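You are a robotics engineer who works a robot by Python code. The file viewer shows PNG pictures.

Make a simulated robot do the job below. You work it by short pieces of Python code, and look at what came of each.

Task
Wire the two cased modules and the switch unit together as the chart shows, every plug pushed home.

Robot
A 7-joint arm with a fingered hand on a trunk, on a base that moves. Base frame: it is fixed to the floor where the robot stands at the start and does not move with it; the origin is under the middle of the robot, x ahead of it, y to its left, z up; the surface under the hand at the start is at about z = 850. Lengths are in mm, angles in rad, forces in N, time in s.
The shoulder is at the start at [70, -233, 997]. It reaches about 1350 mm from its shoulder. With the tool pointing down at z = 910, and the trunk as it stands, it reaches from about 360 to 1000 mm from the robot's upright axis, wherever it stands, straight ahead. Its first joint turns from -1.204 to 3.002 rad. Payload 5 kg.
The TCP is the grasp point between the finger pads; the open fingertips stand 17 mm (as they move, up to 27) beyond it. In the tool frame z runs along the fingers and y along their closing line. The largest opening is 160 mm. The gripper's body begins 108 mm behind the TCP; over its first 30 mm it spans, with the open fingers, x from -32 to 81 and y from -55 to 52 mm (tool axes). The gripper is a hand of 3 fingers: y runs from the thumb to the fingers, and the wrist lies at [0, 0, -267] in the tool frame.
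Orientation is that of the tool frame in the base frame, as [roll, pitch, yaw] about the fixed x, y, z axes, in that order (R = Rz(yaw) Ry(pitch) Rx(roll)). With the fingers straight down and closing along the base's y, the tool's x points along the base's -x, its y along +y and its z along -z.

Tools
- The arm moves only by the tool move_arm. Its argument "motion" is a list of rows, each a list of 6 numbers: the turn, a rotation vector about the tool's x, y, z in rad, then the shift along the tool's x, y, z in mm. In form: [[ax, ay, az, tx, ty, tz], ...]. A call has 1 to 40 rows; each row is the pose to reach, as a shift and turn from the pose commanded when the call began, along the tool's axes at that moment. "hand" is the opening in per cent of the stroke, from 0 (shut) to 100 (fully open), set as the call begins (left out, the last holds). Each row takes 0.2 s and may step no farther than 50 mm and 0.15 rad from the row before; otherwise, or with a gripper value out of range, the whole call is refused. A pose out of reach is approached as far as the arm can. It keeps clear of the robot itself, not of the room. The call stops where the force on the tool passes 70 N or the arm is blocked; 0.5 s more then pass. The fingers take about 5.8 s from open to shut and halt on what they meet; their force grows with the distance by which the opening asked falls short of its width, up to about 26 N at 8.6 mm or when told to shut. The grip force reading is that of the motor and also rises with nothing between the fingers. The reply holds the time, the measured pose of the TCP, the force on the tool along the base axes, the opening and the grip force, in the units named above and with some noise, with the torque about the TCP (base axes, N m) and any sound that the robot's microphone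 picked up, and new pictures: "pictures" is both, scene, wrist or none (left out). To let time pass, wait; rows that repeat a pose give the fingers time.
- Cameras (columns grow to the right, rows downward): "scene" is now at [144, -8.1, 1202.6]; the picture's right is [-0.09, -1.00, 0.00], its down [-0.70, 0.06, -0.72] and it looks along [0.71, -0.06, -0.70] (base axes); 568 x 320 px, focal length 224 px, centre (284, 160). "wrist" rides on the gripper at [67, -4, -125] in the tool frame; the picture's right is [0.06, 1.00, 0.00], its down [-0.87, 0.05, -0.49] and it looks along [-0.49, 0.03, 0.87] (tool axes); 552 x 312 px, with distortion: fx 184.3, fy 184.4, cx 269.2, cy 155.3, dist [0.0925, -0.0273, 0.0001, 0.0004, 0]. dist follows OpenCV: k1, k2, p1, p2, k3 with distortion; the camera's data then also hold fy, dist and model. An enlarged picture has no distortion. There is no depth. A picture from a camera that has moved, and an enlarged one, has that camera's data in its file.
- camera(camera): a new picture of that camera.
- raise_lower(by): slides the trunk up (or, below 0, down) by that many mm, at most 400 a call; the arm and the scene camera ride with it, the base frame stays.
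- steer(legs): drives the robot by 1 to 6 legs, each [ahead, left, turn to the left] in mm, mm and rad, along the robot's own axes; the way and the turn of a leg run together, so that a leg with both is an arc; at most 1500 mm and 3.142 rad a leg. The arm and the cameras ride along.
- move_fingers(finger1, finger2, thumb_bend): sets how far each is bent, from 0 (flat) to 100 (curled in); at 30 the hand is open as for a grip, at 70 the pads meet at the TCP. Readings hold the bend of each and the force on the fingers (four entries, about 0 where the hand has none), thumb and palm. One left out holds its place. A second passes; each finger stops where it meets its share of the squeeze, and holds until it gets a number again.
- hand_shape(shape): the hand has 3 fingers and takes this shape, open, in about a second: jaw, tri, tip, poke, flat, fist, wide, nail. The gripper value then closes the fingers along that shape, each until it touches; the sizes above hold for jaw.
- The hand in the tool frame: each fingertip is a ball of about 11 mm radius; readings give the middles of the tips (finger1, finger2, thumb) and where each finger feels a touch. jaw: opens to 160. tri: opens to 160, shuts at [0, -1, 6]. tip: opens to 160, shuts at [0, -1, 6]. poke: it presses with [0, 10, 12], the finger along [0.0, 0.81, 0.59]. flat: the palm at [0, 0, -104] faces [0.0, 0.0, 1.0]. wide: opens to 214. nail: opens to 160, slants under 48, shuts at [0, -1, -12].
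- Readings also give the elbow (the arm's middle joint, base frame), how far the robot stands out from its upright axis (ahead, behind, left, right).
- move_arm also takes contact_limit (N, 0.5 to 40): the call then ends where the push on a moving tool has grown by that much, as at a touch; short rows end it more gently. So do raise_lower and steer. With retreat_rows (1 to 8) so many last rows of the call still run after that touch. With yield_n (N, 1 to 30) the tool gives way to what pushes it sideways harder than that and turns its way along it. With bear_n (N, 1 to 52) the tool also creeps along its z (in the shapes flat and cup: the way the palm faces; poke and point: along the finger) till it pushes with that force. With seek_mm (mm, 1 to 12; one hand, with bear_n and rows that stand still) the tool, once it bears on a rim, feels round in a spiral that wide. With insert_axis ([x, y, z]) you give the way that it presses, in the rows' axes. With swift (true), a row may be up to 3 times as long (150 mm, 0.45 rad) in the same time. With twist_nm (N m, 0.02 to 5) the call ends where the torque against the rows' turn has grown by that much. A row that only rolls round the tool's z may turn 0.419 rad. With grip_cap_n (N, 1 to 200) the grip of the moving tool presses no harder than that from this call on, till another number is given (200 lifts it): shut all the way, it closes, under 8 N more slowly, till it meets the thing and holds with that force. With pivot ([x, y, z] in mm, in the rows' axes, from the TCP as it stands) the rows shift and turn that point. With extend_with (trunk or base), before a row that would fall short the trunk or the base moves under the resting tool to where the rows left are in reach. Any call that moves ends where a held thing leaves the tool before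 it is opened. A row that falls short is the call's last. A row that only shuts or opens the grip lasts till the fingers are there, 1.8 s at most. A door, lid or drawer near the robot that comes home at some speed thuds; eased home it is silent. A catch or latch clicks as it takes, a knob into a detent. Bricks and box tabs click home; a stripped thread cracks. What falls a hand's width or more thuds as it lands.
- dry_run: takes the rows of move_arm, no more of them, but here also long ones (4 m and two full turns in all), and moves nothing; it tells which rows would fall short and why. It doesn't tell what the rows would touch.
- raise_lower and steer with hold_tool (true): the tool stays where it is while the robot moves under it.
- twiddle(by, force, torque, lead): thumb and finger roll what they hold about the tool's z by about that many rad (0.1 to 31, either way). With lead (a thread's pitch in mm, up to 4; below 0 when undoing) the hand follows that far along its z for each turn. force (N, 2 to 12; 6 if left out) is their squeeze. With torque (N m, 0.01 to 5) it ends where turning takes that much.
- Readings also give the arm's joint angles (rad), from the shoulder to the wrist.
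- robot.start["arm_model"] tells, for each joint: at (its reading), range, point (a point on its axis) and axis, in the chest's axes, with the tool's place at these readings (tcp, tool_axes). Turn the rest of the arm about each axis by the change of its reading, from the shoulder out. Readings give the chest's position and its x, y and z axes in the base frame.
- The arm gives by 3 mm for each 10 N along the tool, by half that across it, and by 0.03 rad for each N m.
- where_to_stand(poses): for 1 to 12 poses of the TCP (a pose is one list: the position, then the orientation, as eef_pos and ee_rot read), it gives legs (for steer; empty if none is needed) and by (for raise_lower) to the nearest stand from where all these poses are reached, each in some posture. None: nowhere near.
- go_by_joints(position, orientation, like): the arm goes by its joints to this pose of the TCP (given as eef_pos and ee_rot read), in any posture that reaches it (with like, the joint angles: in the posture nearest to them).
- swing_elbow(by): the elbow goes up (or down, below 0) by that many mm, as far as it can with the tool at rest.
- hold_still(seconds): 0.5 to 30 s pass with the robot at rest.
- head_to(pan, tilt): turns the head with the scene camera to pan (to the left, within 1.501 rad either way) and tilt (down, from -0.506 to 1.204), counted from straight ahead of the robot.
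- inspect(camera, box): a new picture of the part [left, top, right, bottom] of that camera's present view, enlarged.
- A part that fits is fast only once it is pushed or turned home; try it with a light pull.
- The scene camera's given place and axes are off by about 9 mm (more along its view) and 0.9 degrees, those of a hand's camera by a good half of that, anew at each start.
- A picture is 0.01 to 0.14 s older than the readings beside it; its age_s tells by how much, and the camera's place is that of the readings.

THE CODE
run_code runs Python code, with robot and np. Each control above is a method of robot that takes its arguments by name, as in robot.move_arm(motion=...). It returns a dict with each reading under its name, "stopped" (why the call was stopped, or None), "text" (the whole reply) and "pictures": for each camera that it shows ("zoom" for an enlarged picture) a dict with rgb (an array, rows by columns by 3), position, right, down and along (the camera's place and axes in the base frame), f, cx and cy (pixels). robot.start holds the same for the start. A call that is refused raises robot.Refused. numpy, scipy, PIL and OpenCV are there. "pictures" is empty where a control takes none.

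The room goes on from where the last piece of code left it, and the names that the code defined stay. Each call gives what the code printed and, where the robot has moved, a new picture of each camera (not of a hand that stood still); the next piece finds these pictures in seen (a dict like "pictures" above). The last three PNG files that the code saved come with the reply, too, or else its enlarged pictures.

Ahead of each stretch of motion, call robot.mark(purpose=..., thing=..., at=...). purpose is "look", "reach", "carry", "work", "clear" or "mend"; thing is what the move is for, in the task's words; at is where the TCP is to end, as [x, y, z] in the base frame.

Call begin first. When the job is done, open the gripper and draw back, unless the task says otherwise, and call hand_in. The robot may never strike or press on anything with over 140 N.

Request:
begin()

```text
The code runs in /workdir/runs/start0.
time_s: 0.0
eef_pos: [521.7, 267.3, 1266.4]
ee_rot: [3.141, 0.0, -3.141]
force: [0.0, -0.2, -0.4]
ft_torque: [0.01, 0.0, -0.04]
finger_gap: 159.7
grasp_force: 0.1
shape: jaw
bend: [30.0, 30.0, 30.0]
finger forces: [0.0, 0.0, 0.1, 0.0, 0.0, 0.0]
fingertips: [[14.4, 89.9, 7.0], [-14.7, 90.4, 7.1], [0.1, -91.9, 4.9]]
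joint angles: [2.885, -0.239, -2.084, 1.25, -1.459, 1.459, 1.182]
elbow: [226.3, -68.8, 1512.0]
trunk travel left (down, up): [-387.0, 553.0]
robot x, y, heading: [1.1, -1.0, -0.0]
stands out: [575.0, 280.0, 370.0, 317.0]
chest position: [3.9, -1.3, 996.7]
chest axes: [[1.0, 0.0, -0.0026], [0.0, 1.0, 0.0002], [0.0026, -0.0002, 1.0]]
head pan, tilt: [-0.087, 0.771]
at 0 s; pictures: scene, wrist
```

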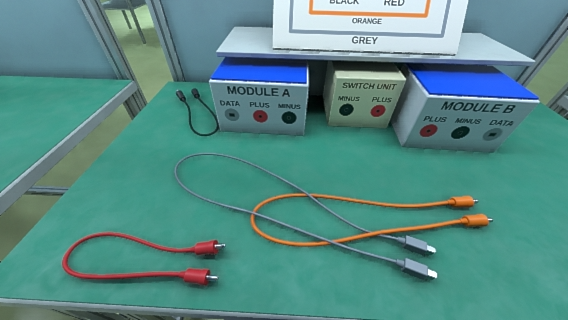

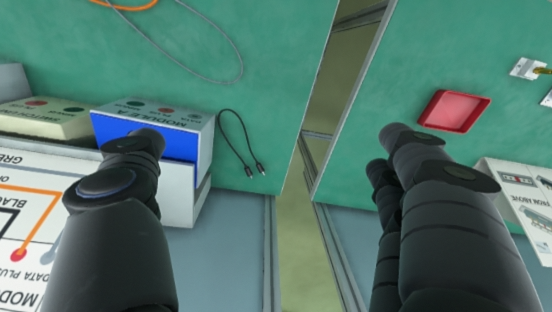

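```python
import numpy as np, json
print(robot.start.keys())
print(robot.start['arm_model'])
for k,v in robot.start['pictures'].items():
    print(k,{a:b for a,b in v.items() if a!='rgb'})
r=robot.inspect(camera='scene',box=[200,0,560,160])
r=robot.inspect(camera='wrist',box=[0,120,220,312])
```

```text
dict_keys(['stopped', 'text', 'time_s', 'eef_pos', 'ee_rot', 'force', 'ft_torque', 'finger_gap', 'grasp_force', 'shape', 'bend', 'finger forces', 'fingertips', 'joint angles', 'elbow', 'trunk travel left (down, up)', 'robot x, y, heading', 'stands out', 'chest position', 'chest axes', 'head pan, tilt', 'pictures', 'arm_model'])
{'at': [2.88451, -0.23963, -2.08357, 1.24931, -1.45927, 1.45944, 1.18246], 'range': [[-1.15192, 2.96706], [-0.40143, 2.56563], [-2.56563, 2.56563], [0.03491, 2.51327], [-1.46608, 1.46608], [-2.00713, 2.00713], [-3.00197, 3.00197]], 'point': [[67.4, -145.1, 0.7], [67.4, -233.0, 0.7], [108.6, -193.0, 159.1], [220.7, -67.8, 516.5], [427.3, 303.1, 549.7], [514.0, 267.7, 539.6], [514.3, 267.7, 484.6]], 'axis': [[0.0, -1.0, 0.0002], [0.9678, 0.0, -0.2518], [0.2446, 0.2374, 0.9401], [-0.8727, 0.4765, 0.1067], [0.0985, -0.0422, 0.9942], [0.3782, 0.9257, 0.0018], [0.0044, 0.0002, -1.0]], 'slides': [False, False, False, False, False, False, False], 'tcp': [515.2, 267.7, 272.9], 'tool_axes': [[-1.0, -0.0005, -0.0044], [-0.0005, 1.0, 0.0002], [0.0044, 0.0002, -1.0]]}
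scene {'position': array([ 144. ,   -8.1, 1202.6]), 'right': array([-0.0866, -0.9962,  0.    ]), 'down': array([-0.6959,  0.0605, -0.7156]), 'along': array([ 0.7129, -0.062 , -0.6985]), 'f': 223.6, 'cx': 284.0, 'cy': 160.0, 'age_s': 0.035}
wrist {'position': array([ 455.3,  263. , 1390.6]), 'right': array([-6.30e-02,  9.98e-01,  8.00e-04]), 'down': array([0.8695, 0.0545, 0.4908]), 'along': array([ 0.4898,  0.0315, -0.8712]), 'f': 184.3, 'cx': 269.2, 'cy': 155.3, 'fy': 184.4, 'dist': array([ 0.0925, -0.0273,  0.0001,  0.0004,  0.    ]), 'model': 'radial', 'age_s': 0.02}
at 0 s; pictures: 002_zoom.png, 003_zoom.png
```

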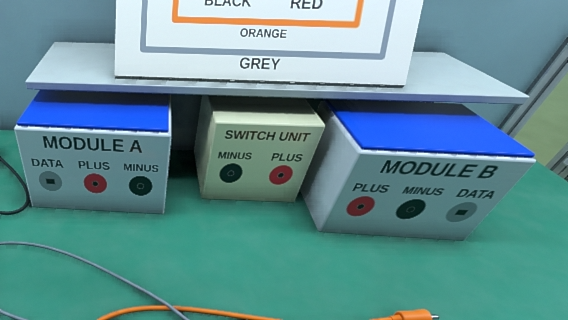

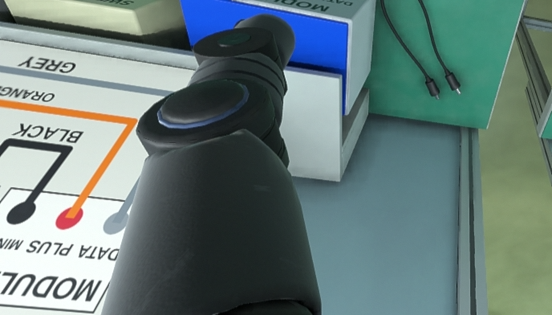

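```python
from PIL import Image
import cv2
S0=robot.start['pictures']['scene']; W0=robot.start['pictures']['wrist']
def save(p,name,scale=1):
    im=Image.fromarray(np.asarray(p['rgb'] if isinstance(p,dict) else p).astype(np.uint8))
    if scale!=1: im=im.resize((int(im.width*scale),int(im.height*scale)),Image.LANCZOS)
    im.save(name)
# zooms from the first head pose (kept for measurement)
Z0={}
for n,b in dict(A=[205,80,315,142],SW=[310,75,420,137],B=[405,90,525,157],blk=[160,80,260,140],red=[160,230,260,290],grey=[370,225,480,287],org=[420,180,520,240]).items():
    Z0[n]=robot.inspect(camera='scene',box=b)['pictures']['zoom']
robot.mark(purpose='look',thing='chart',at=[521.7,267.3,1266.4])
r=robot.head_to(pan=-0.25,tilt=0.3)
print(r['text'])
S1=r['pictures']['scene']
save(S1,'s1.png',2)
```

```text
time_s: 1.3
eef_pos: [522.0, 267.2, 1266.5]
ee_rot: [3.141, -0.002, -3.141]
force: [-0.4, -0.3, -0.6]
ft_torque: [-0.04, 0.0, 0.03]
finger_gap: 159.7
grasp_force: 0.0
shape: jaw
bend: [30.0, 30.0, 30.0]
finger forces: [0.0, 0.0, 0.1, 0.1, 0.0, 0.0]
fingertips: [[14.4, 89.9, 7.0], [-14.7, 90.4, 7.1], [0.1, -91.9, 4.9]]
joint angles: [2.885, -0.241, -2.087, 1.248, -1.457, 1.463, 1.182]
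elbow: [225.0, -69.6, 1512.0]
trunk travel left (down, up): [-387.0, 553.0]
robot x, y, heading: [1.1, -1.0, -0.0]
stands out: [575.0, 280.0, 370.0, 317.0]
chest position: [3.9, -1.3, 996.7]
chest axes: [[1.0, 0.0, -0.0026], [0.0, 1.0, 0.0002], [0.0026, -0.0002, 1.0]]
head pan, tilt: [-0.25, 0.3]
at 1 s; pictures: scene, wrist, s1.png
```

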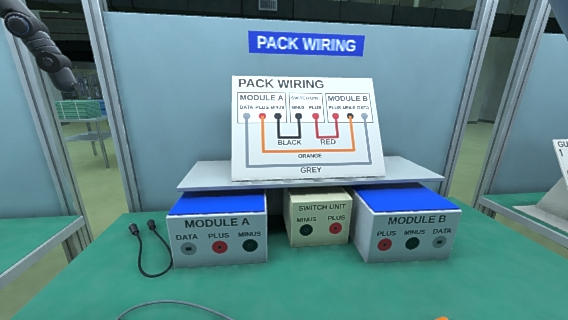

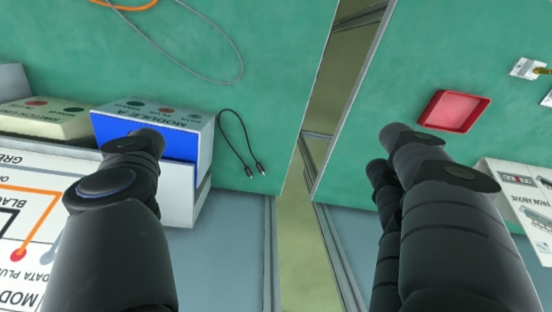

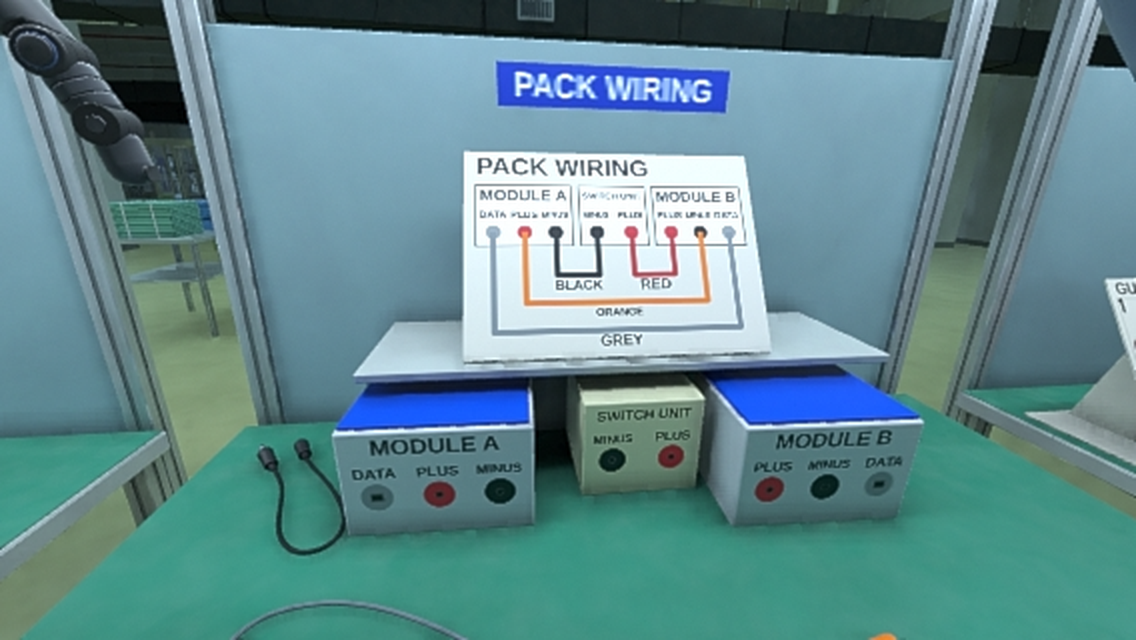

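```python
Z1={}
for n,b in dict(chart=[215,70,405,185],A=[165,205,275,268],SW=[270,192,375,251],B=[355,205,465,267],blk=[100,210,220,280]).items():
    Z1[n]=robot.inspect(camera='scene',box=b)['pictures']['zoom']
save(Z1['chart'],'chart.png',2)
def tile(ps,name,cols=2,scale=1):
    ims=[np.asarray(p['rgb'] if isinstance(p,dict) else p) for p in ps]
    h=max(i.shape[0] for i in ims); w=max(i.shape[1] for i in ims)
    rows=(len(ims)+cols-1)//cols
    T=np.zeros((rows*h,cols*w,3),np.uint8)
    for k,i in enumerate(ims):
        T[(k//cols)*h:(k//cols)*h+i.shape[0],(k%cols)*w:(k%cols)*w+i.shape[1]]=i
    save(T,name,scale)
tile([Z1[k] for k in ['A','SW','B','blk']],'z1.png',2,1.5)
tile([Z0[k] for k in ['blk','red','grey','org']],'z0.png',2,1.5)
for k,v in Z1.items(): print(k,v['rgb'].shape,{a:b for a,b in v.items() if a!='rgb'})
for k,v in Z0.items(): print(k,v['rgb'].shape)
```

```text
chart (320, 568, 3) {'position': array([ 155.6,  -26.3, 1249.7]), 'right': array([-2.474e-01, -9.689e-01,  5.000e-04]), 'down': array([-0.2891,  0.0734, -0.9545]), 'along': array([ 0.9248, -0.2362, -0.2983]), 'f': 622.3, 'cx': 211.7, 'cy': 250.4, 'age_s': 0.045}
A (320, 568, 3) {'position': array([ 155.6,  -26.3, 1249.7]), 'right': array([-2.474e-01, -9.689e-01,  5.000e-04]), 'down': array([-0.2891,  0.0734, -0.9545]), 'along': array([ 0.9248, -0.2362, -0.2983]), 'f': 1135.9, 'cx': 609.1, 'cy': -228.6, 'age_s': 0.045}
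SW (320, 568, 3) {'position': array([ 155.6,  -26.3, 1249.7]), 'right': array([-2.474e-01, -9.689e-01,  5.000e-04]), 'down': array([-0.2891,  0.0734, -0.9545]), 'along': array([ 0.9248, -0.2362, -0.2983]), 'f': 1209.7, 'cx': 75.7, 'cy': -172.7, 'age_s': 0.045}
B (320, 568, 3) {'position': array([ 155.6,  -26.3, 1249.7]), 'right': array([-2.474e-01, -9.689e-01,  5.000e-04]), 'down': array([-0.2891,  0.0734, -0.9545]), 'along': array([ 0.9248, -0.2362, -0.2983]), 'f': 1154.2, 'cx': -366.3, 'cy': -232.3, 'age_s': 0.045}
blk (320, 568, 3) {'position': array([ 155.6,  -26.3, 1249.7]), 'right': array([-2.474e-01, -9.689e-01,  5.000e-04]), 'down': array([-0.2891,  0.0734, -0.9545]), 'along': array([ 0.9248, -0.2362, -0.2983]), 'f': 1022.3, 'cx': 850.9, 'cy': -228.6, 'age_s': 0.045}
A (320, 568, 3)
SW (320, 568, 3)
B (320, 568, 3)
blk (320, 568, 3)
red (320, 568, 3)
grey (320, 568, 3)
org (320, 568, 3)
at 1 s; pictures: chart.png, z1.png, z0.png
```

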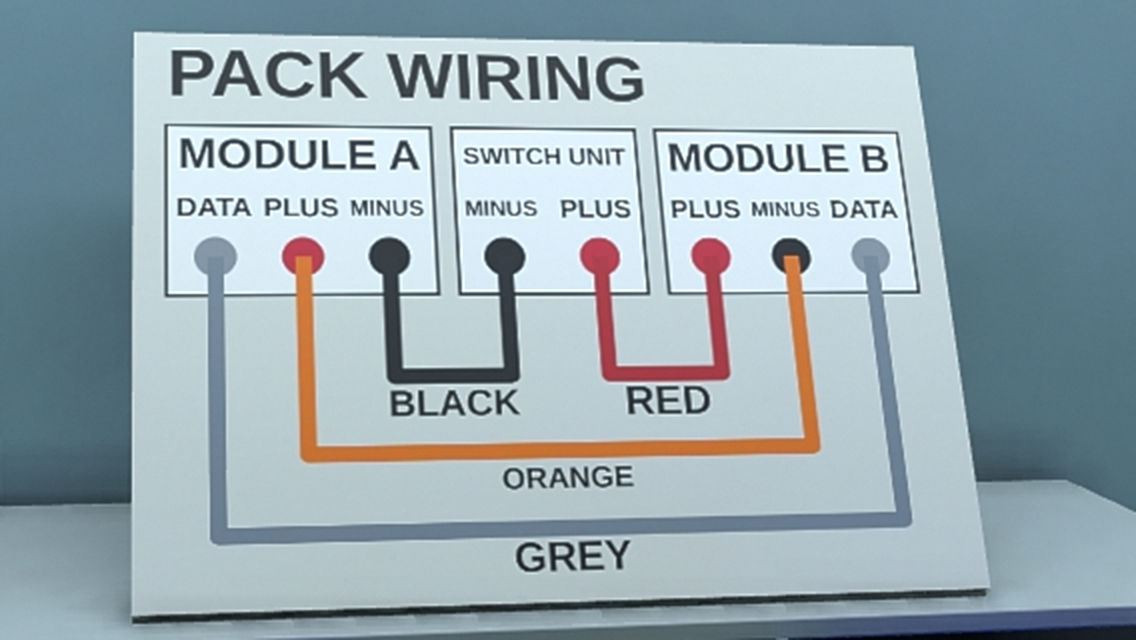

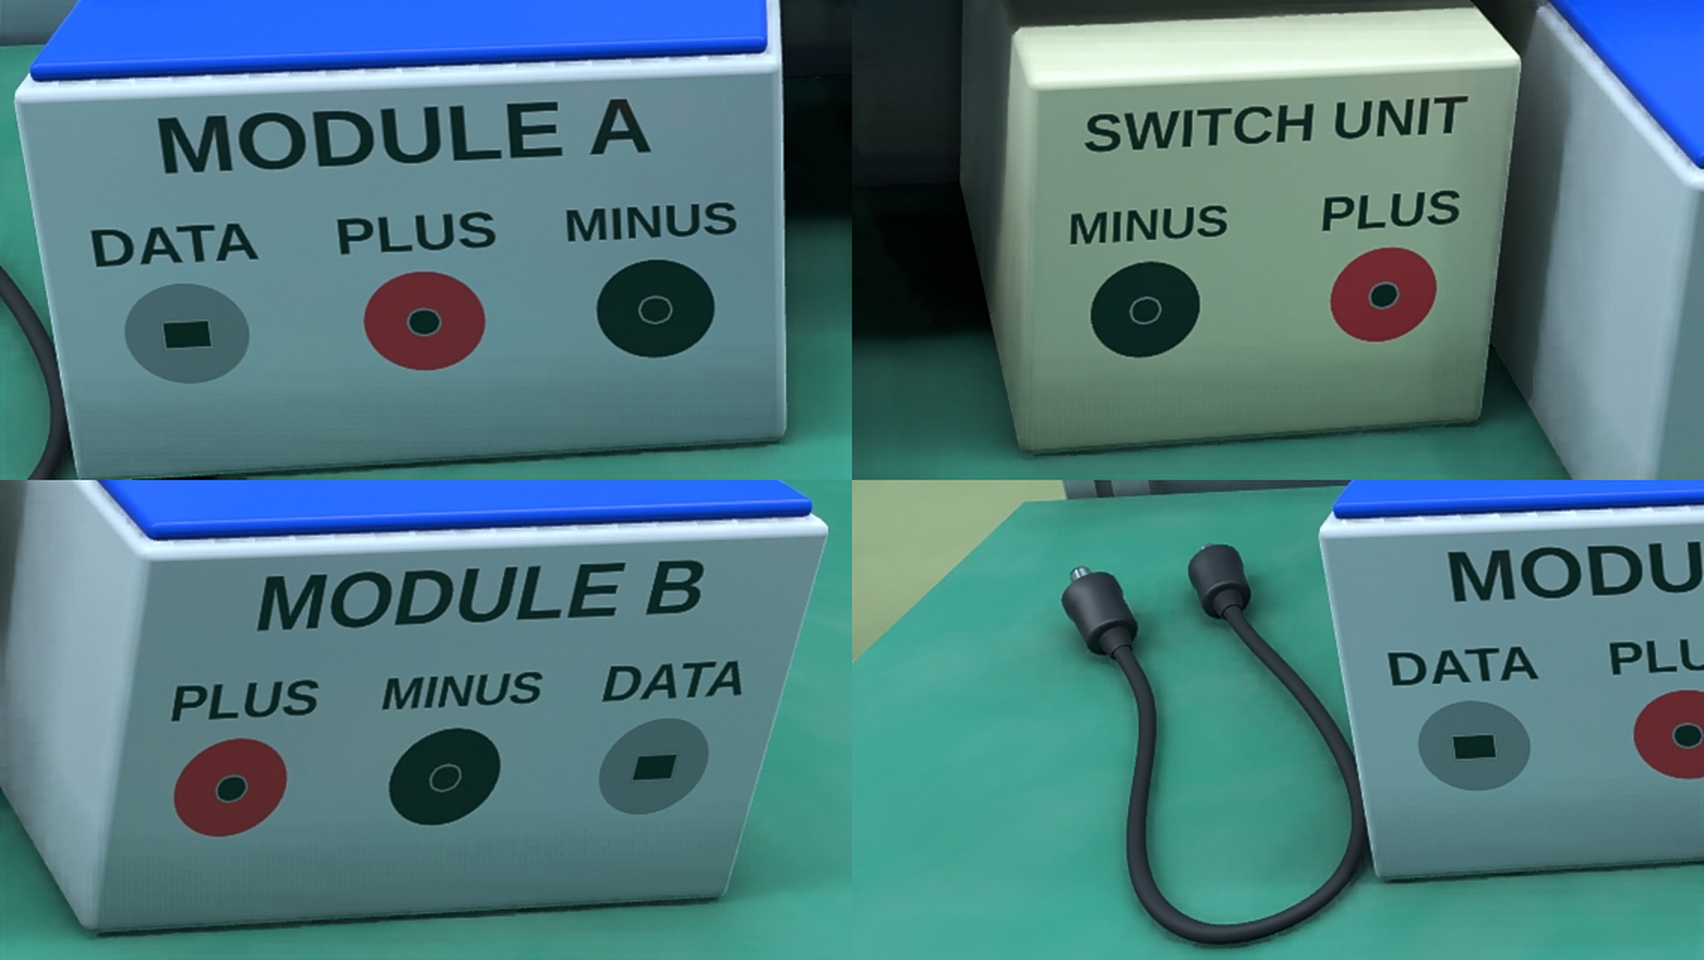

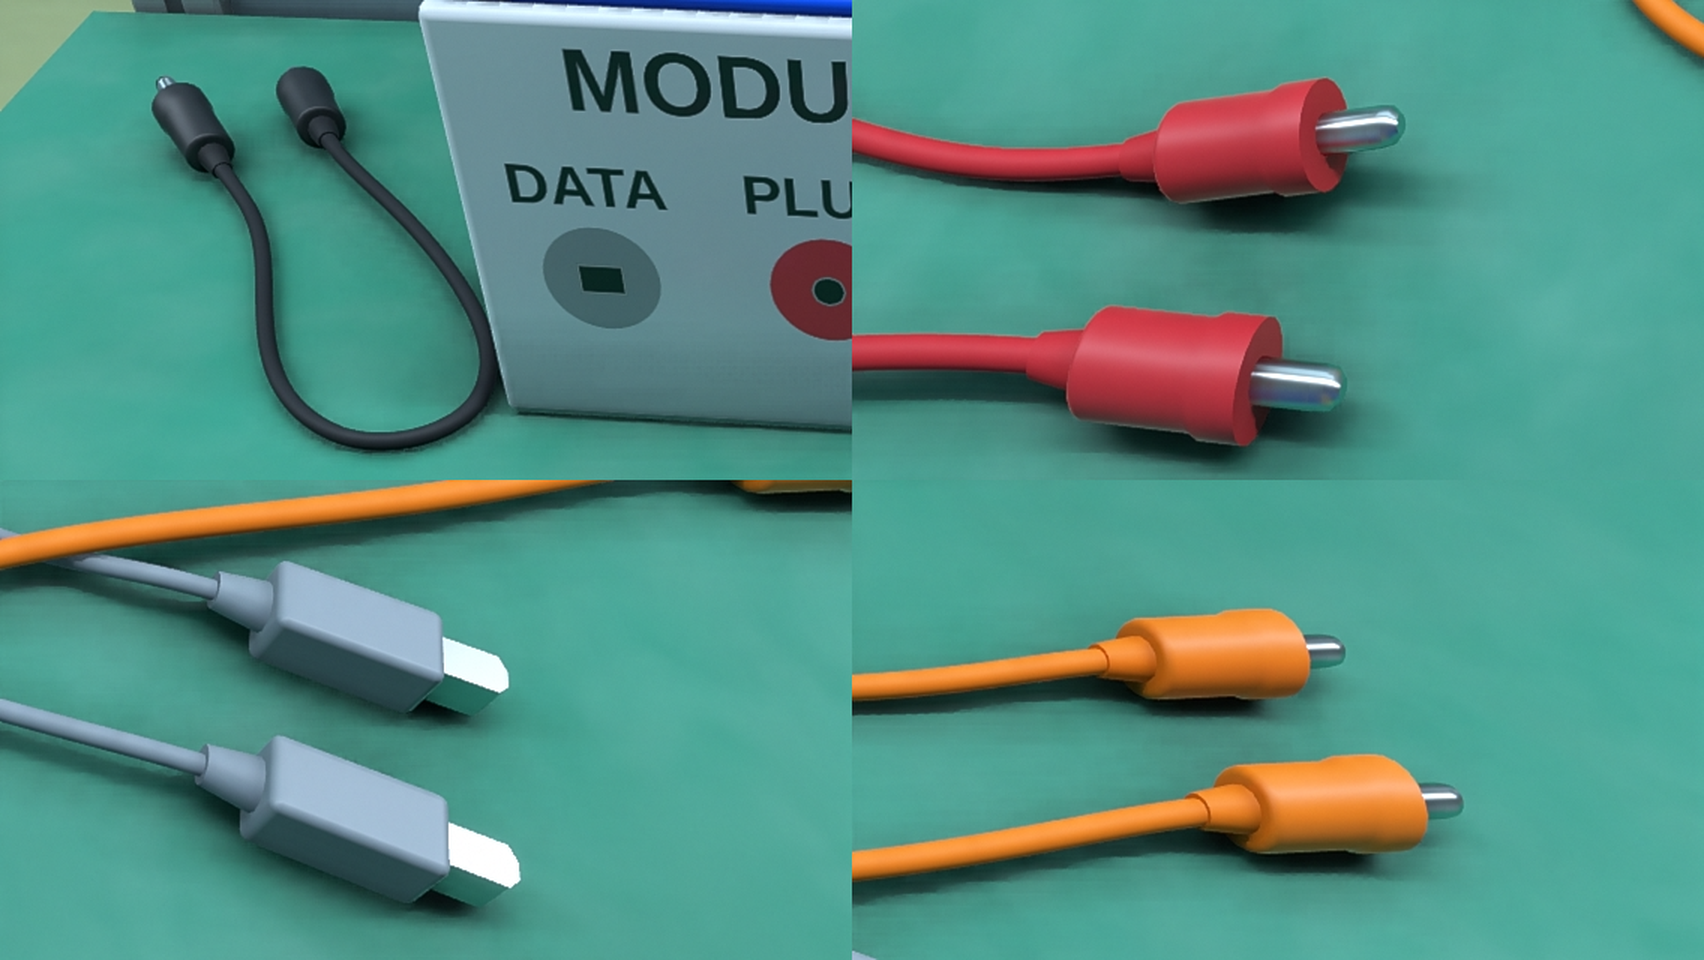

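```python
def ray(p,u,v):
    if 'dist' in p and p.get('dist') is not None:
        K=np.array([[p['f'],0,p['cx']],[0,p.get('fy',p['f']),p['cy']],[0,0,1]])
        x,y=cv2.undistortPoints(np.array([[[u,v]]],float),K,np.array(p['dist'],float))[0,0]
    else:
        x=(u-p['cx'])/p['f']; y=(v-p['cy'])/p.get('fy',p['f'])
    d=np.array(p['along'])+x*np.array(p['right'])+y*np.array(p['down'])
    return np.array(p['position'],float),d/np.linalg.norm(d)
def onz(p,u,v,z=850):
    o,d=ray(p,u,v); return o+d*(z-o[2])/d[2]
def onplane(p,u,v,P0,n):
    o,d=ray(p,u,v); return o+d*((np.array(P0)-o)@n)/(d@n)
def proj(p,P):
    q=np.array(P,float)-p['position']
    x=q@p['right']/(q@p['along']); y=q@p['down']/(q@p['along'])
    if 'dist' in p and p.get('dist') is not None:
        k1,k2,p1,p2,k3=p['dist']; r2=x*x+y*y; s=1+k1*r2+k2*r2*r2+k3*r2**3
        x,y=x*s+2*p1*x*y+p2*(r2+2*x*x), y*s+p1*(r2+2*y*y)+2*p2*x*y
    return np.array([p['cx']+p['f']*x,p['cy']+p.get('fy',p['f'])*y])
def tri(obs):
    A=np.zeros((3,3));b=np.zeros(3);rs=[]
    for p,u,v in obs:
        o,d=ray(p,u,v); M=np.eye(3)-np.outer(d,d); A+=M;b+=M@o;rs.append((o,M))
    X=np.linalg.solve(A,b)
    return X,[round(float(np.linalg.norm(M@(X-o))),2) for o,M in rs]
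np.set_printoptions(precision=2,suppress=True,linewidth=150)
tile([Z0[k] for k in ['A','SW','B']],'z0b.png',2,1.5)
ZW={}
for n,b in dict(A=[85,85,225,165],blk=[190,95,330,185],SW=[0,70,120,138]).items():
    ZW[n]=robot.inspect(camera='wrist',box=b)['pictures']['zoom']
tile([ZW[k] for k in ['A','blk','SW']],'zw.png',2,1.5)
for k,v in ZW.items(): print(k,v['rgb'].shape,{a:b for a,b in v.items() if a!='rgb'})
def T(u,v,s=1.5,w=568,h=320): return (u/s)%w,(v/s)%h
print('A bottom',onz(Z1['A'],*T(80,479)),onz(Z1['A'],*T(786,440)))
print('SW bottom',onz(Z1['SW'],*T(1022,452)),onz(Z1['SW'],*T(1480,421)))
print('B bottom',onz(Z1['B'],*T(90,934)),onz(Z1['B'],*T(724,897)))
print('A bl',onz(Z0['blk'],*T(512,410)),onz(Z1['blk'],*T(1378,879)))
for n,k,pts in [('blk','blk',[(163,80),(215,160),(300,85),(325,135)]),('red','red',[(1405,125),(1160,155),(1347,388),(1075,362)]),('grey','grey',[(497,690),(265,608),(508,880),(257,785)]),('org','org',[(1345,651),(1135,657),(1463,801),(1240,808)])]:
    print(n,[onz(Z0[k],*T(*p),z=860) for p in pts])
```

```text
A (315, 552, 3) {'position': array([ 455.8,  262.9, 1390.7]), 'right': array([-0.06,  1.  ,  0.  ]), 'down': array([0.87, 0.05, 0.49]), 'along': array([ 0.49,  0.03, -0.87]), 'f': 736.1, 'cx': 709.9, 'cy': 276.0, 'age_s': 0.03}
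blk (315, 552, 3) {'position': array([ 455.8,  262.9, 1390.7]), 'right': array([-0.06,  1.  ,  0.  ]), 'down': array([0.87, 0.05, 0.49]), 'along': array([ 0.49,  0.03, -0.87]), 'f': 648.9, 'cx': 307.3, 'cy': 210.2, 'age_s': 0.03}
SW (315, 552, 3) {'position': array([ 455.8,  262.9, 1390.7]), 'right': array([-0.06,  1.  ,  0.  ]), 'down': array([0.87, 0.05, 0.49]), 'along': array([ 0.49,  0.03, -0.87]), 'f': 895.3, 'cx': 1228.7, 'cy': 392.5, 'age_s': 0.03}
A bottom [632.93 117.61 850.  ] [595.21 -96.75 850.  ]
SW bottom [ 633.48 -167.54  850.  ] [ 610.41 -320.88  850.  ]
B bottom [ 533.12 -328.58  850.  ] [ 497.04 -535.08  850.  ]
A bl [624.74 115.16 850.  ] [631.86 117.43 850.  ]
blk [array([845.93, 277.24, 860.  ]), array([778.83, 241.45, 860.  ]), array([836.81, 221.31, 860.  ]), array([794.65, 203.63, 860.  ])]
red [array([309.22,  69.45, 860.  ]), array([307.27, 116.33, 860.  ]), array([261.46,  74.97, 860.  ]), array([270.08, 124.12, 860.  ])]
grey [array([ 270.95, -251.61,  860.  ]), array([ 291.34, -213.57,  860.  ]), array([ 237.06, -233.67,  860.  ]), array([ 257.43, -195.43,  860.  ])]
org [array([ 353.81, -386.06,  860.  ]), array([ 356.43, -336.81,  860.  ]), array([ 315.05, -383.92,  860.  ]), array([ 317.61, -335.05,  860.  ])]
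at 1 s; pictures: z0b.png, zw.png
```

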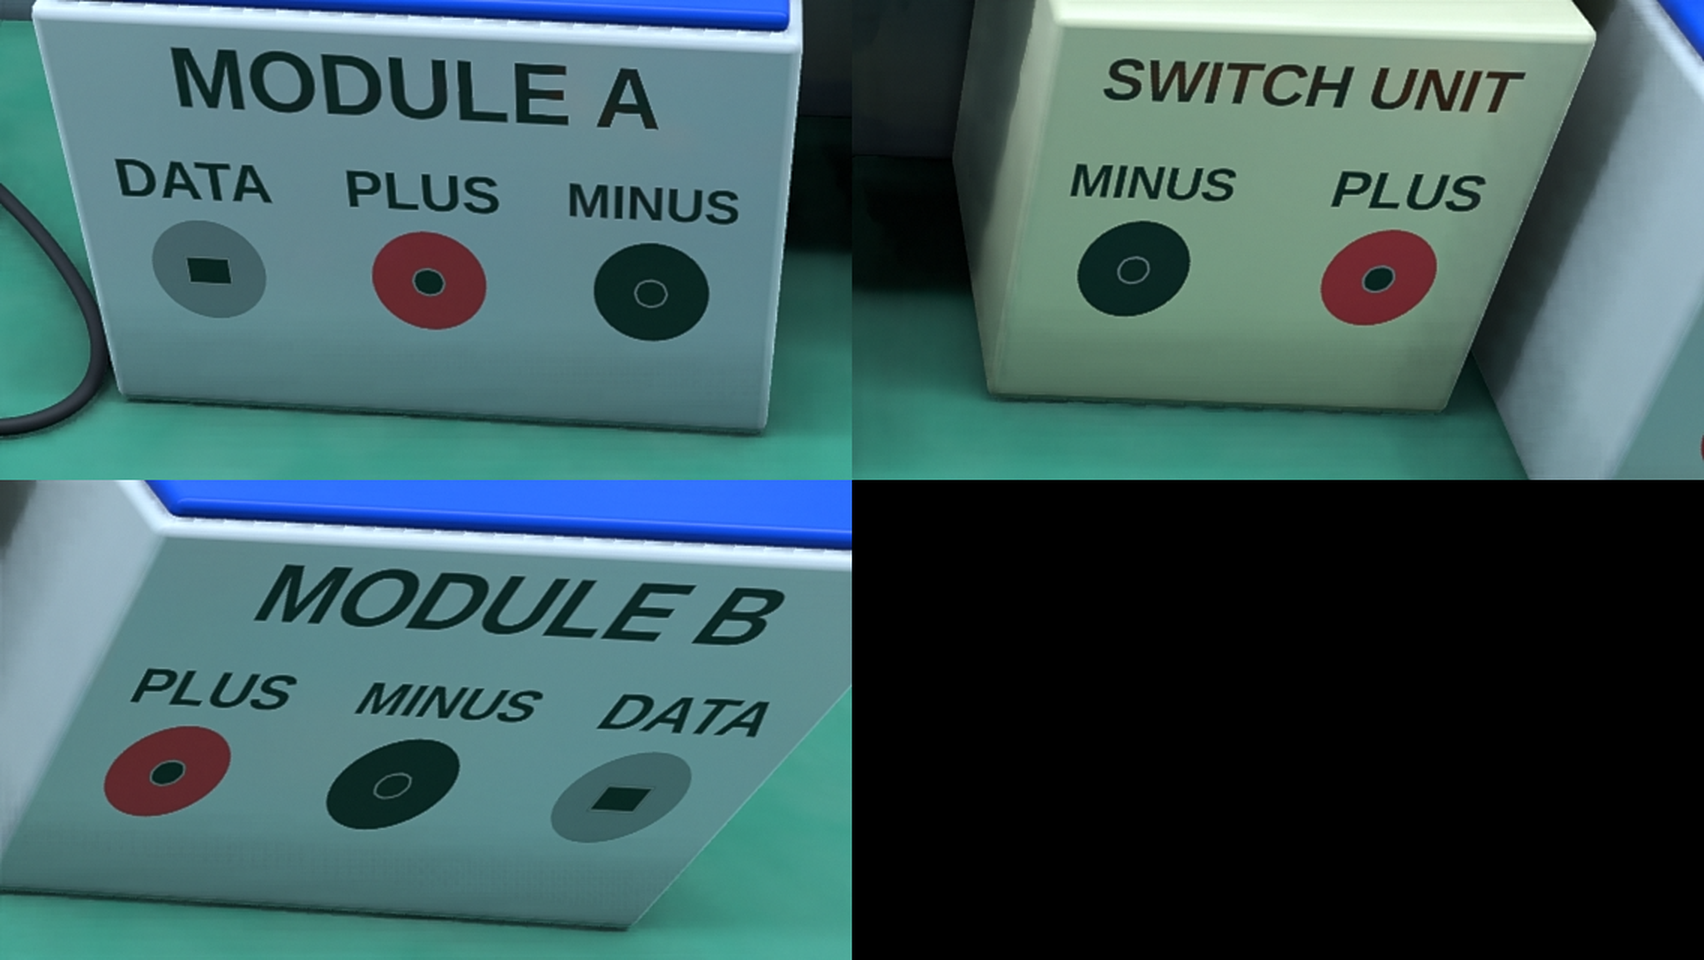

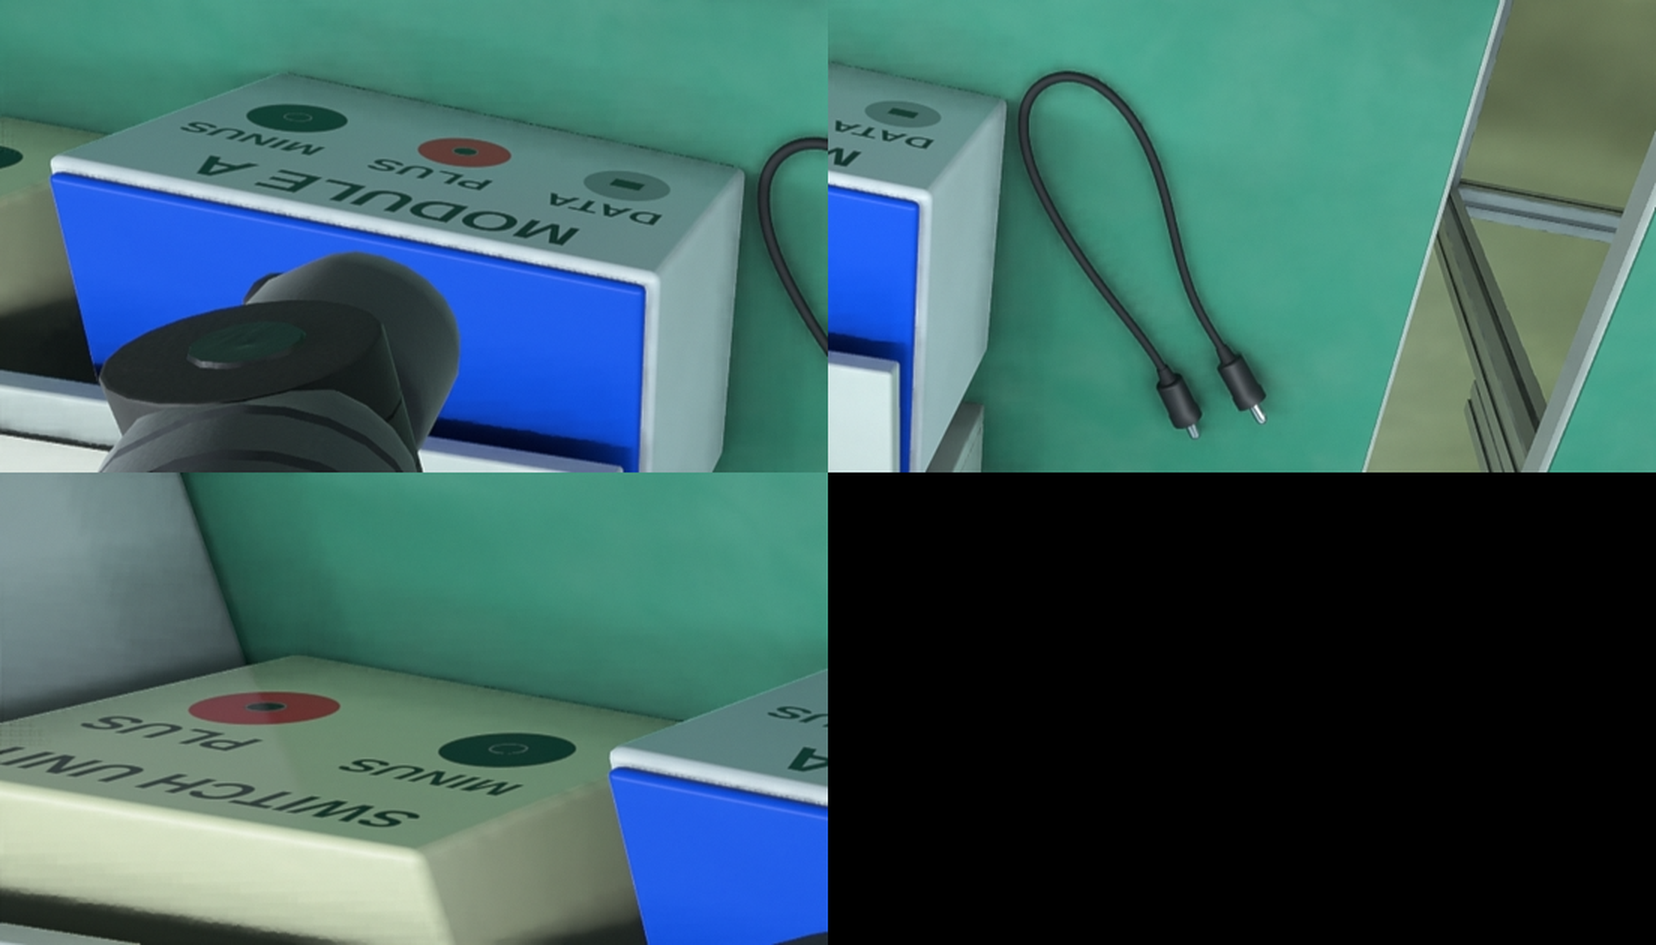

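```python
from scipy.spatial.transform import Rotation as Rot
from scipy.optimize import least_squares
CAL={'scene':np.zeros(6),'wrist':np.zeros(6)}
def cor(p,cam,c=None):
    c=CAL[cam] if c is None else c
    Rm=np.array([p['right'],p['down'],p['along']],float).T
    U,_,Vt=np.linalg.svd(Rm); Rm=U@Vt
    q=dict(p); q['position']=np.array(p['position'])+Rm@c[:3]
    R2=Rm@Rot.from_rotvec(c[3:]).as_matrix()
    q['right'],q['down'],q['along']=R2.T
    return q
OBS=[]
def add(name,p,cam,uv,s=1.0): OBS.append((name,p,cam,np.array(uv,float),s))
def TW(u,v): return T(u,v,1.5,552,315)
for n,k,uv in [('Ad','A',(209,270)),('Ap','A',(429,282)),('Am','A',(651,293)),('Sm','SW',(1133,270)),('Sp','SW',(1379,279)),('Bp','B',(167,773)),('Bm','B',(392,785)),('Bd','B',(621,799))]: add(n,Z0[k],'scene',T(*uv))
for n,k,uv in [('Ad','A',(187,335)),('Ap','A',(424,322)),('Am','A',(655,310)),('Sm','SW',(1145,310)),('Sp','SW',(1384,295)),('Bp','B',(231,789)),('Bm','B',(445,778)),('Bd','B',(654,768))]: add(n,Z1[k],'scene',T(*uv))
for n,k,uv in [('Ad','A',(627,185)),('Ap','A',(464,152)),('Am','A',(297,117)),('Sm','SW',(508,749)),('Sp','SW',(265,707))]: add(n,ZW[k],'wrist',TW(*uv))
for n,k,uv in [('Abl','A',(122,398)),('Abr','A',(766,432)),('Sbl','SW',(990,394)),('Sbr','SW',(1444,411)),('Bbr','B',(627,929))]: add(n,Z0[k],'scene',T(*uv),3)
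for n,k,uv in [('Abl','blk',(1378,879)),('Abr','A',(786,440)),('Sbl','SW',(1022,452)),('Sbr','SW',(1480,421)),('Bbr','B',(724,897)),('Bbl','B',(90,934))]: add(n,Z1[k],'scene',T(*uv),3)
for n,k,uv in [('Abl','A',(742,168)),('Abr','A',(286,72)),('Sbr','SW',(296,655))]: add(n,ZW[k],'wrist',TW(*uv),3)
add('k1tip',Z0['blk'],'scene',T(162,80),2);add('k1tip',Z1['blk'],'scene',T(1078,570),2);add('k1tip',ZW['blk'],'wrist',TW(1262,420),2)
add('k1tail',Z0['blk'],'scene',T(222,169),2);add('k1tail',Z1['blk'],'scene',T(1122,651),2);add('k1tail',ZW['blk'],'wrist',TW(1221,342),2)
PTS={}
def ba(verbose=True):
    names=sorted({o[0] for o in OBS})
    X0=[]
    for n in names:
        if n in PTS: X0.append(PTS[n]); continue
        o=[x for x in OBS if x[0]==n][0]; X0.append(onz(o[1],*o[3],870))
    x0=np.r_[CAL['scene'],CAL['wrist'],850.,np.ravel(X0)]
    def res(x):
        c={'scene':x[:6],'wrist':x[6:12]}; P=dict(zip(names,x[13:].reshape(-1,3))); r=[]
        for n,p,cam,uv,s in OBS: r+=list((proj(cor(p,cam,c[cam]),P[n])-uv)/s)
        r+=list(x[:6]/np.array([4,4,8,.009,.009,.009]))+list(x[6:12]/np.array([2.5,2.5,4,.005,.005,.005]))
        r.append((x[12]-850)/5)
        for n in names:
            if n[1:] in('bl','br'): r.append((P[n][2]-x[12])/1)
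        return np.array(r)
    s=least_squares(res,x0,x_scale='jac'); x=s.x
    CAL['scene']=x[:6];CAL['wrist']=x[6:12]
    PTS.update(zip(names,x[13:].reshape(-1,3)))
    if verbose:
        print('cost',s.cost,'table',x[12]); print(x[:3],np.degrees(x[3:6]),x[6:9],np.degrees(x[9:12]))
        for n in names: print(n,PTS[n])
    return s
s=ba()
print(s.fun[:2*len(OBS)].reshape(-1,2).T)
r=robot.inspect(camera='scene',box=[0,0,180,101]); save(r['pictures']['zoom'],'h.png',2)
r=robot.camera(camera='wrist'); save(r['pictures']['wrist'],'w.png',3)
```

```text
cost 6.888099573533565 table 848.9578472801358
[-0.92 -5.85 -6.42] [-0.16  0.39 -0.55] [-0.7  -0.24  4.2 ] [-0.11  0.07  0.25]
Abl [630.57 114.82 849.14]
Abr [ 596.84 -101.19  848.63]
Ad [623.48  77.03 903.  ]
Am [601.06 -62.01 903.14]
Ap [612.36   7.4  903.01]
Bbl [ 534.82 -339.53  848.96]
Bbr [ 498.79 -552.88  848.92]
Bd [ 503.76 -515.42  902.98]
Bm [ 516.09 -446.67  902.61]
Bp [ 528.6  -378.13  901.66]
Sbl [ 635.6  -174.17  848.96]
Sbr [ 613.53 -331.81  849.1 ]
Sm [ 627.8  -212.48  902.99]
Sp [ 617.18 -292.59  902.89]
k1tail [778.82 239.05 858.31]
k1tip [827.22 269.01 871.02]
[[ 0.12  0.03 -0.12  0.09  0.03 -0.06  0.1  -0.23 -0.18  0.16  0.1   0.01  0.14  0.07 -0.11  0.28 -0.05  0.32  0.02  0.09  0.17  0.15 -0.56  0.01
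  -0.    0.36  0.05 -0.49 -0.01  0.12 -0.36 -0.    0.19 -1.49  0.12  0.21 -0.26 -0.09 -0.01 -0.43 -0.86]
 [ 0.43 -0.03  0.26 -0.27 -0.32 -0.05  0.09 -0.23 -0.41 -0.17 -0.29  0.21  0.13  0.02 -0.04  0.1  -0.03 -0.26 -0.07 -0.03 -0.11  0.01  0.23  0.02
   0.34 -0.2   0.33 -0.01 -0.01 -0.14  0.28 -0.    0.32  0.37  0.13  0.01 -0.    0.08  0.1   0.28  0.66]]
at 1 s; pictures: h.png, w.png
```

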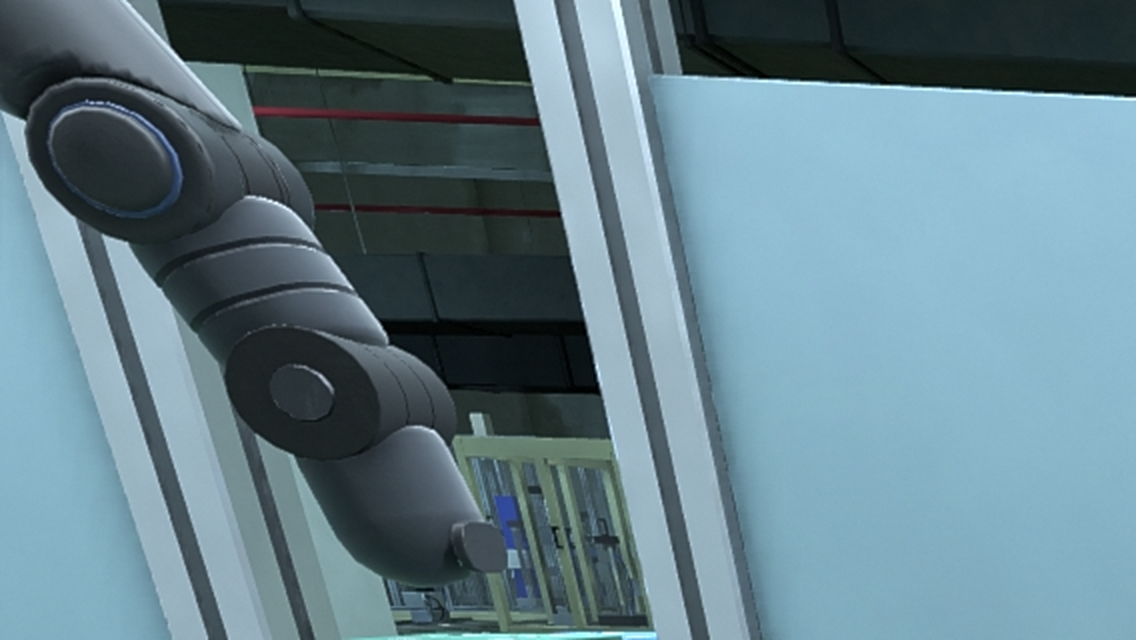

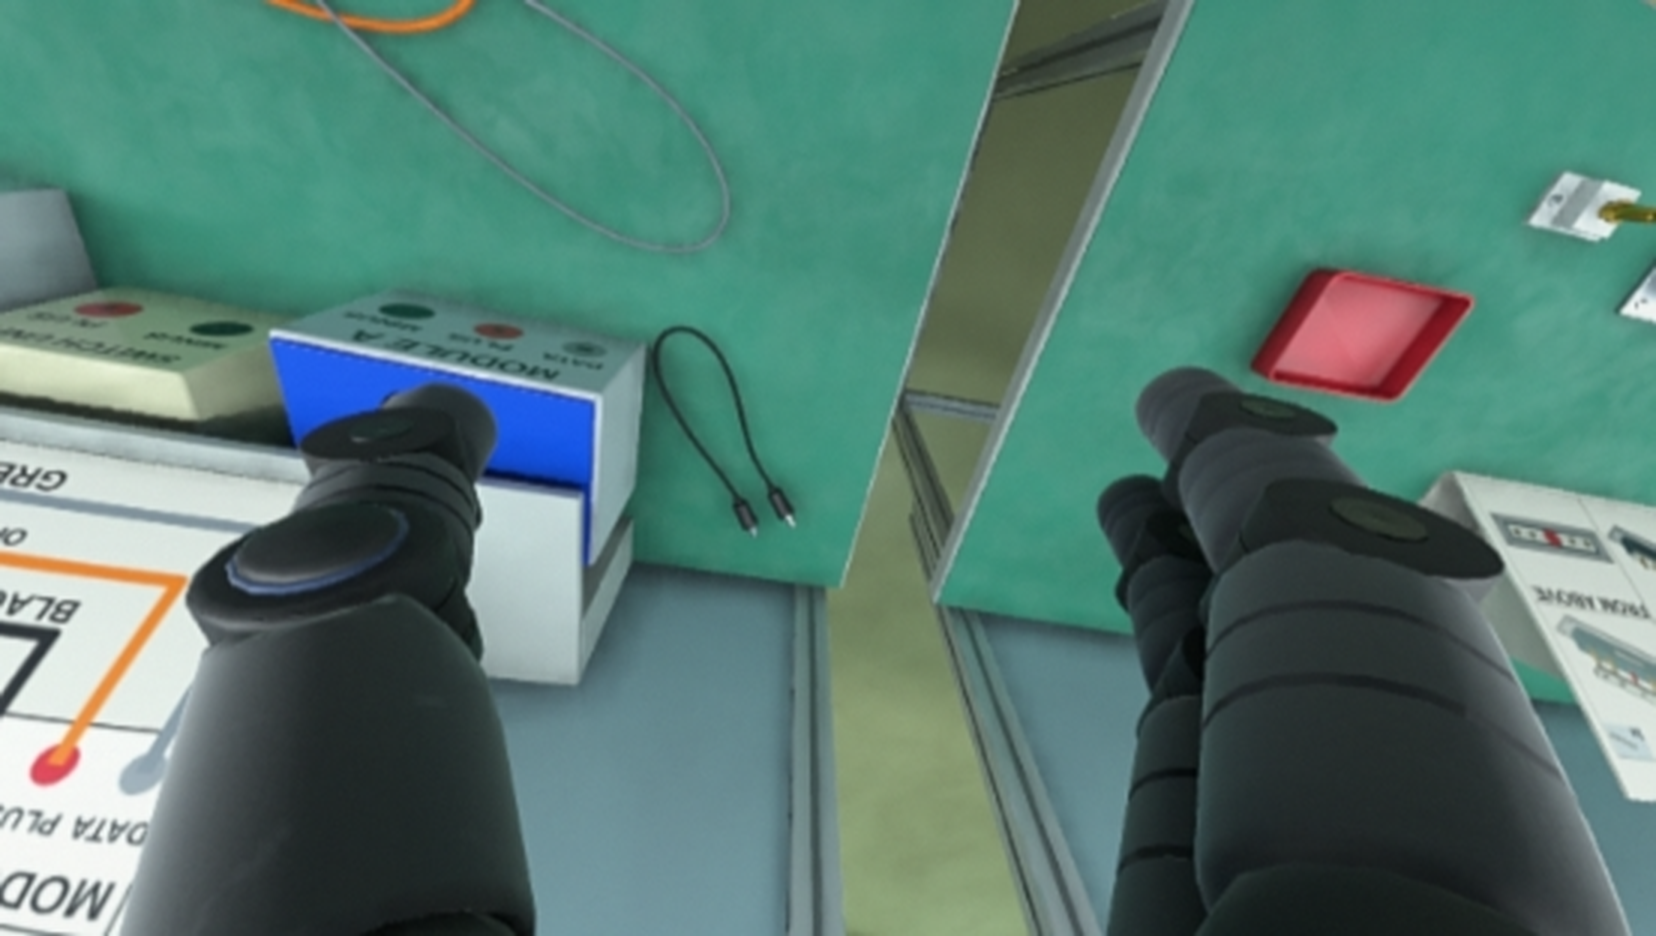

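```python
def zoom(cam,P,w=92,ref=None):
    ref=ref or robot.camera(camera=cam)['pictures'][cam]
    u,v=proj(cor(ref,cam),P); H,Wd=ref['rgb'].shape[:2]; h=w*H/Wd
    l=min(max(u-w/2,0),Wd-w); t=min(max(v-h/2,0),H-h)
    return robot.inspect(camera=cam,box=[float(l),float(t),float(l+w),float(t+h)])['pictures']['zoom']
ks=zoom('scene',[810,232,862],50); kw=zoom('wrist',[810,232,862],50)
tile([ks,kw],'k.png',1,2)
save(Z0['red'],'red.png',3)
save(Z0['grey'],'grey.png',3)
```

```text
at 1 s; pictures: k.png, red.png, grey.png
```

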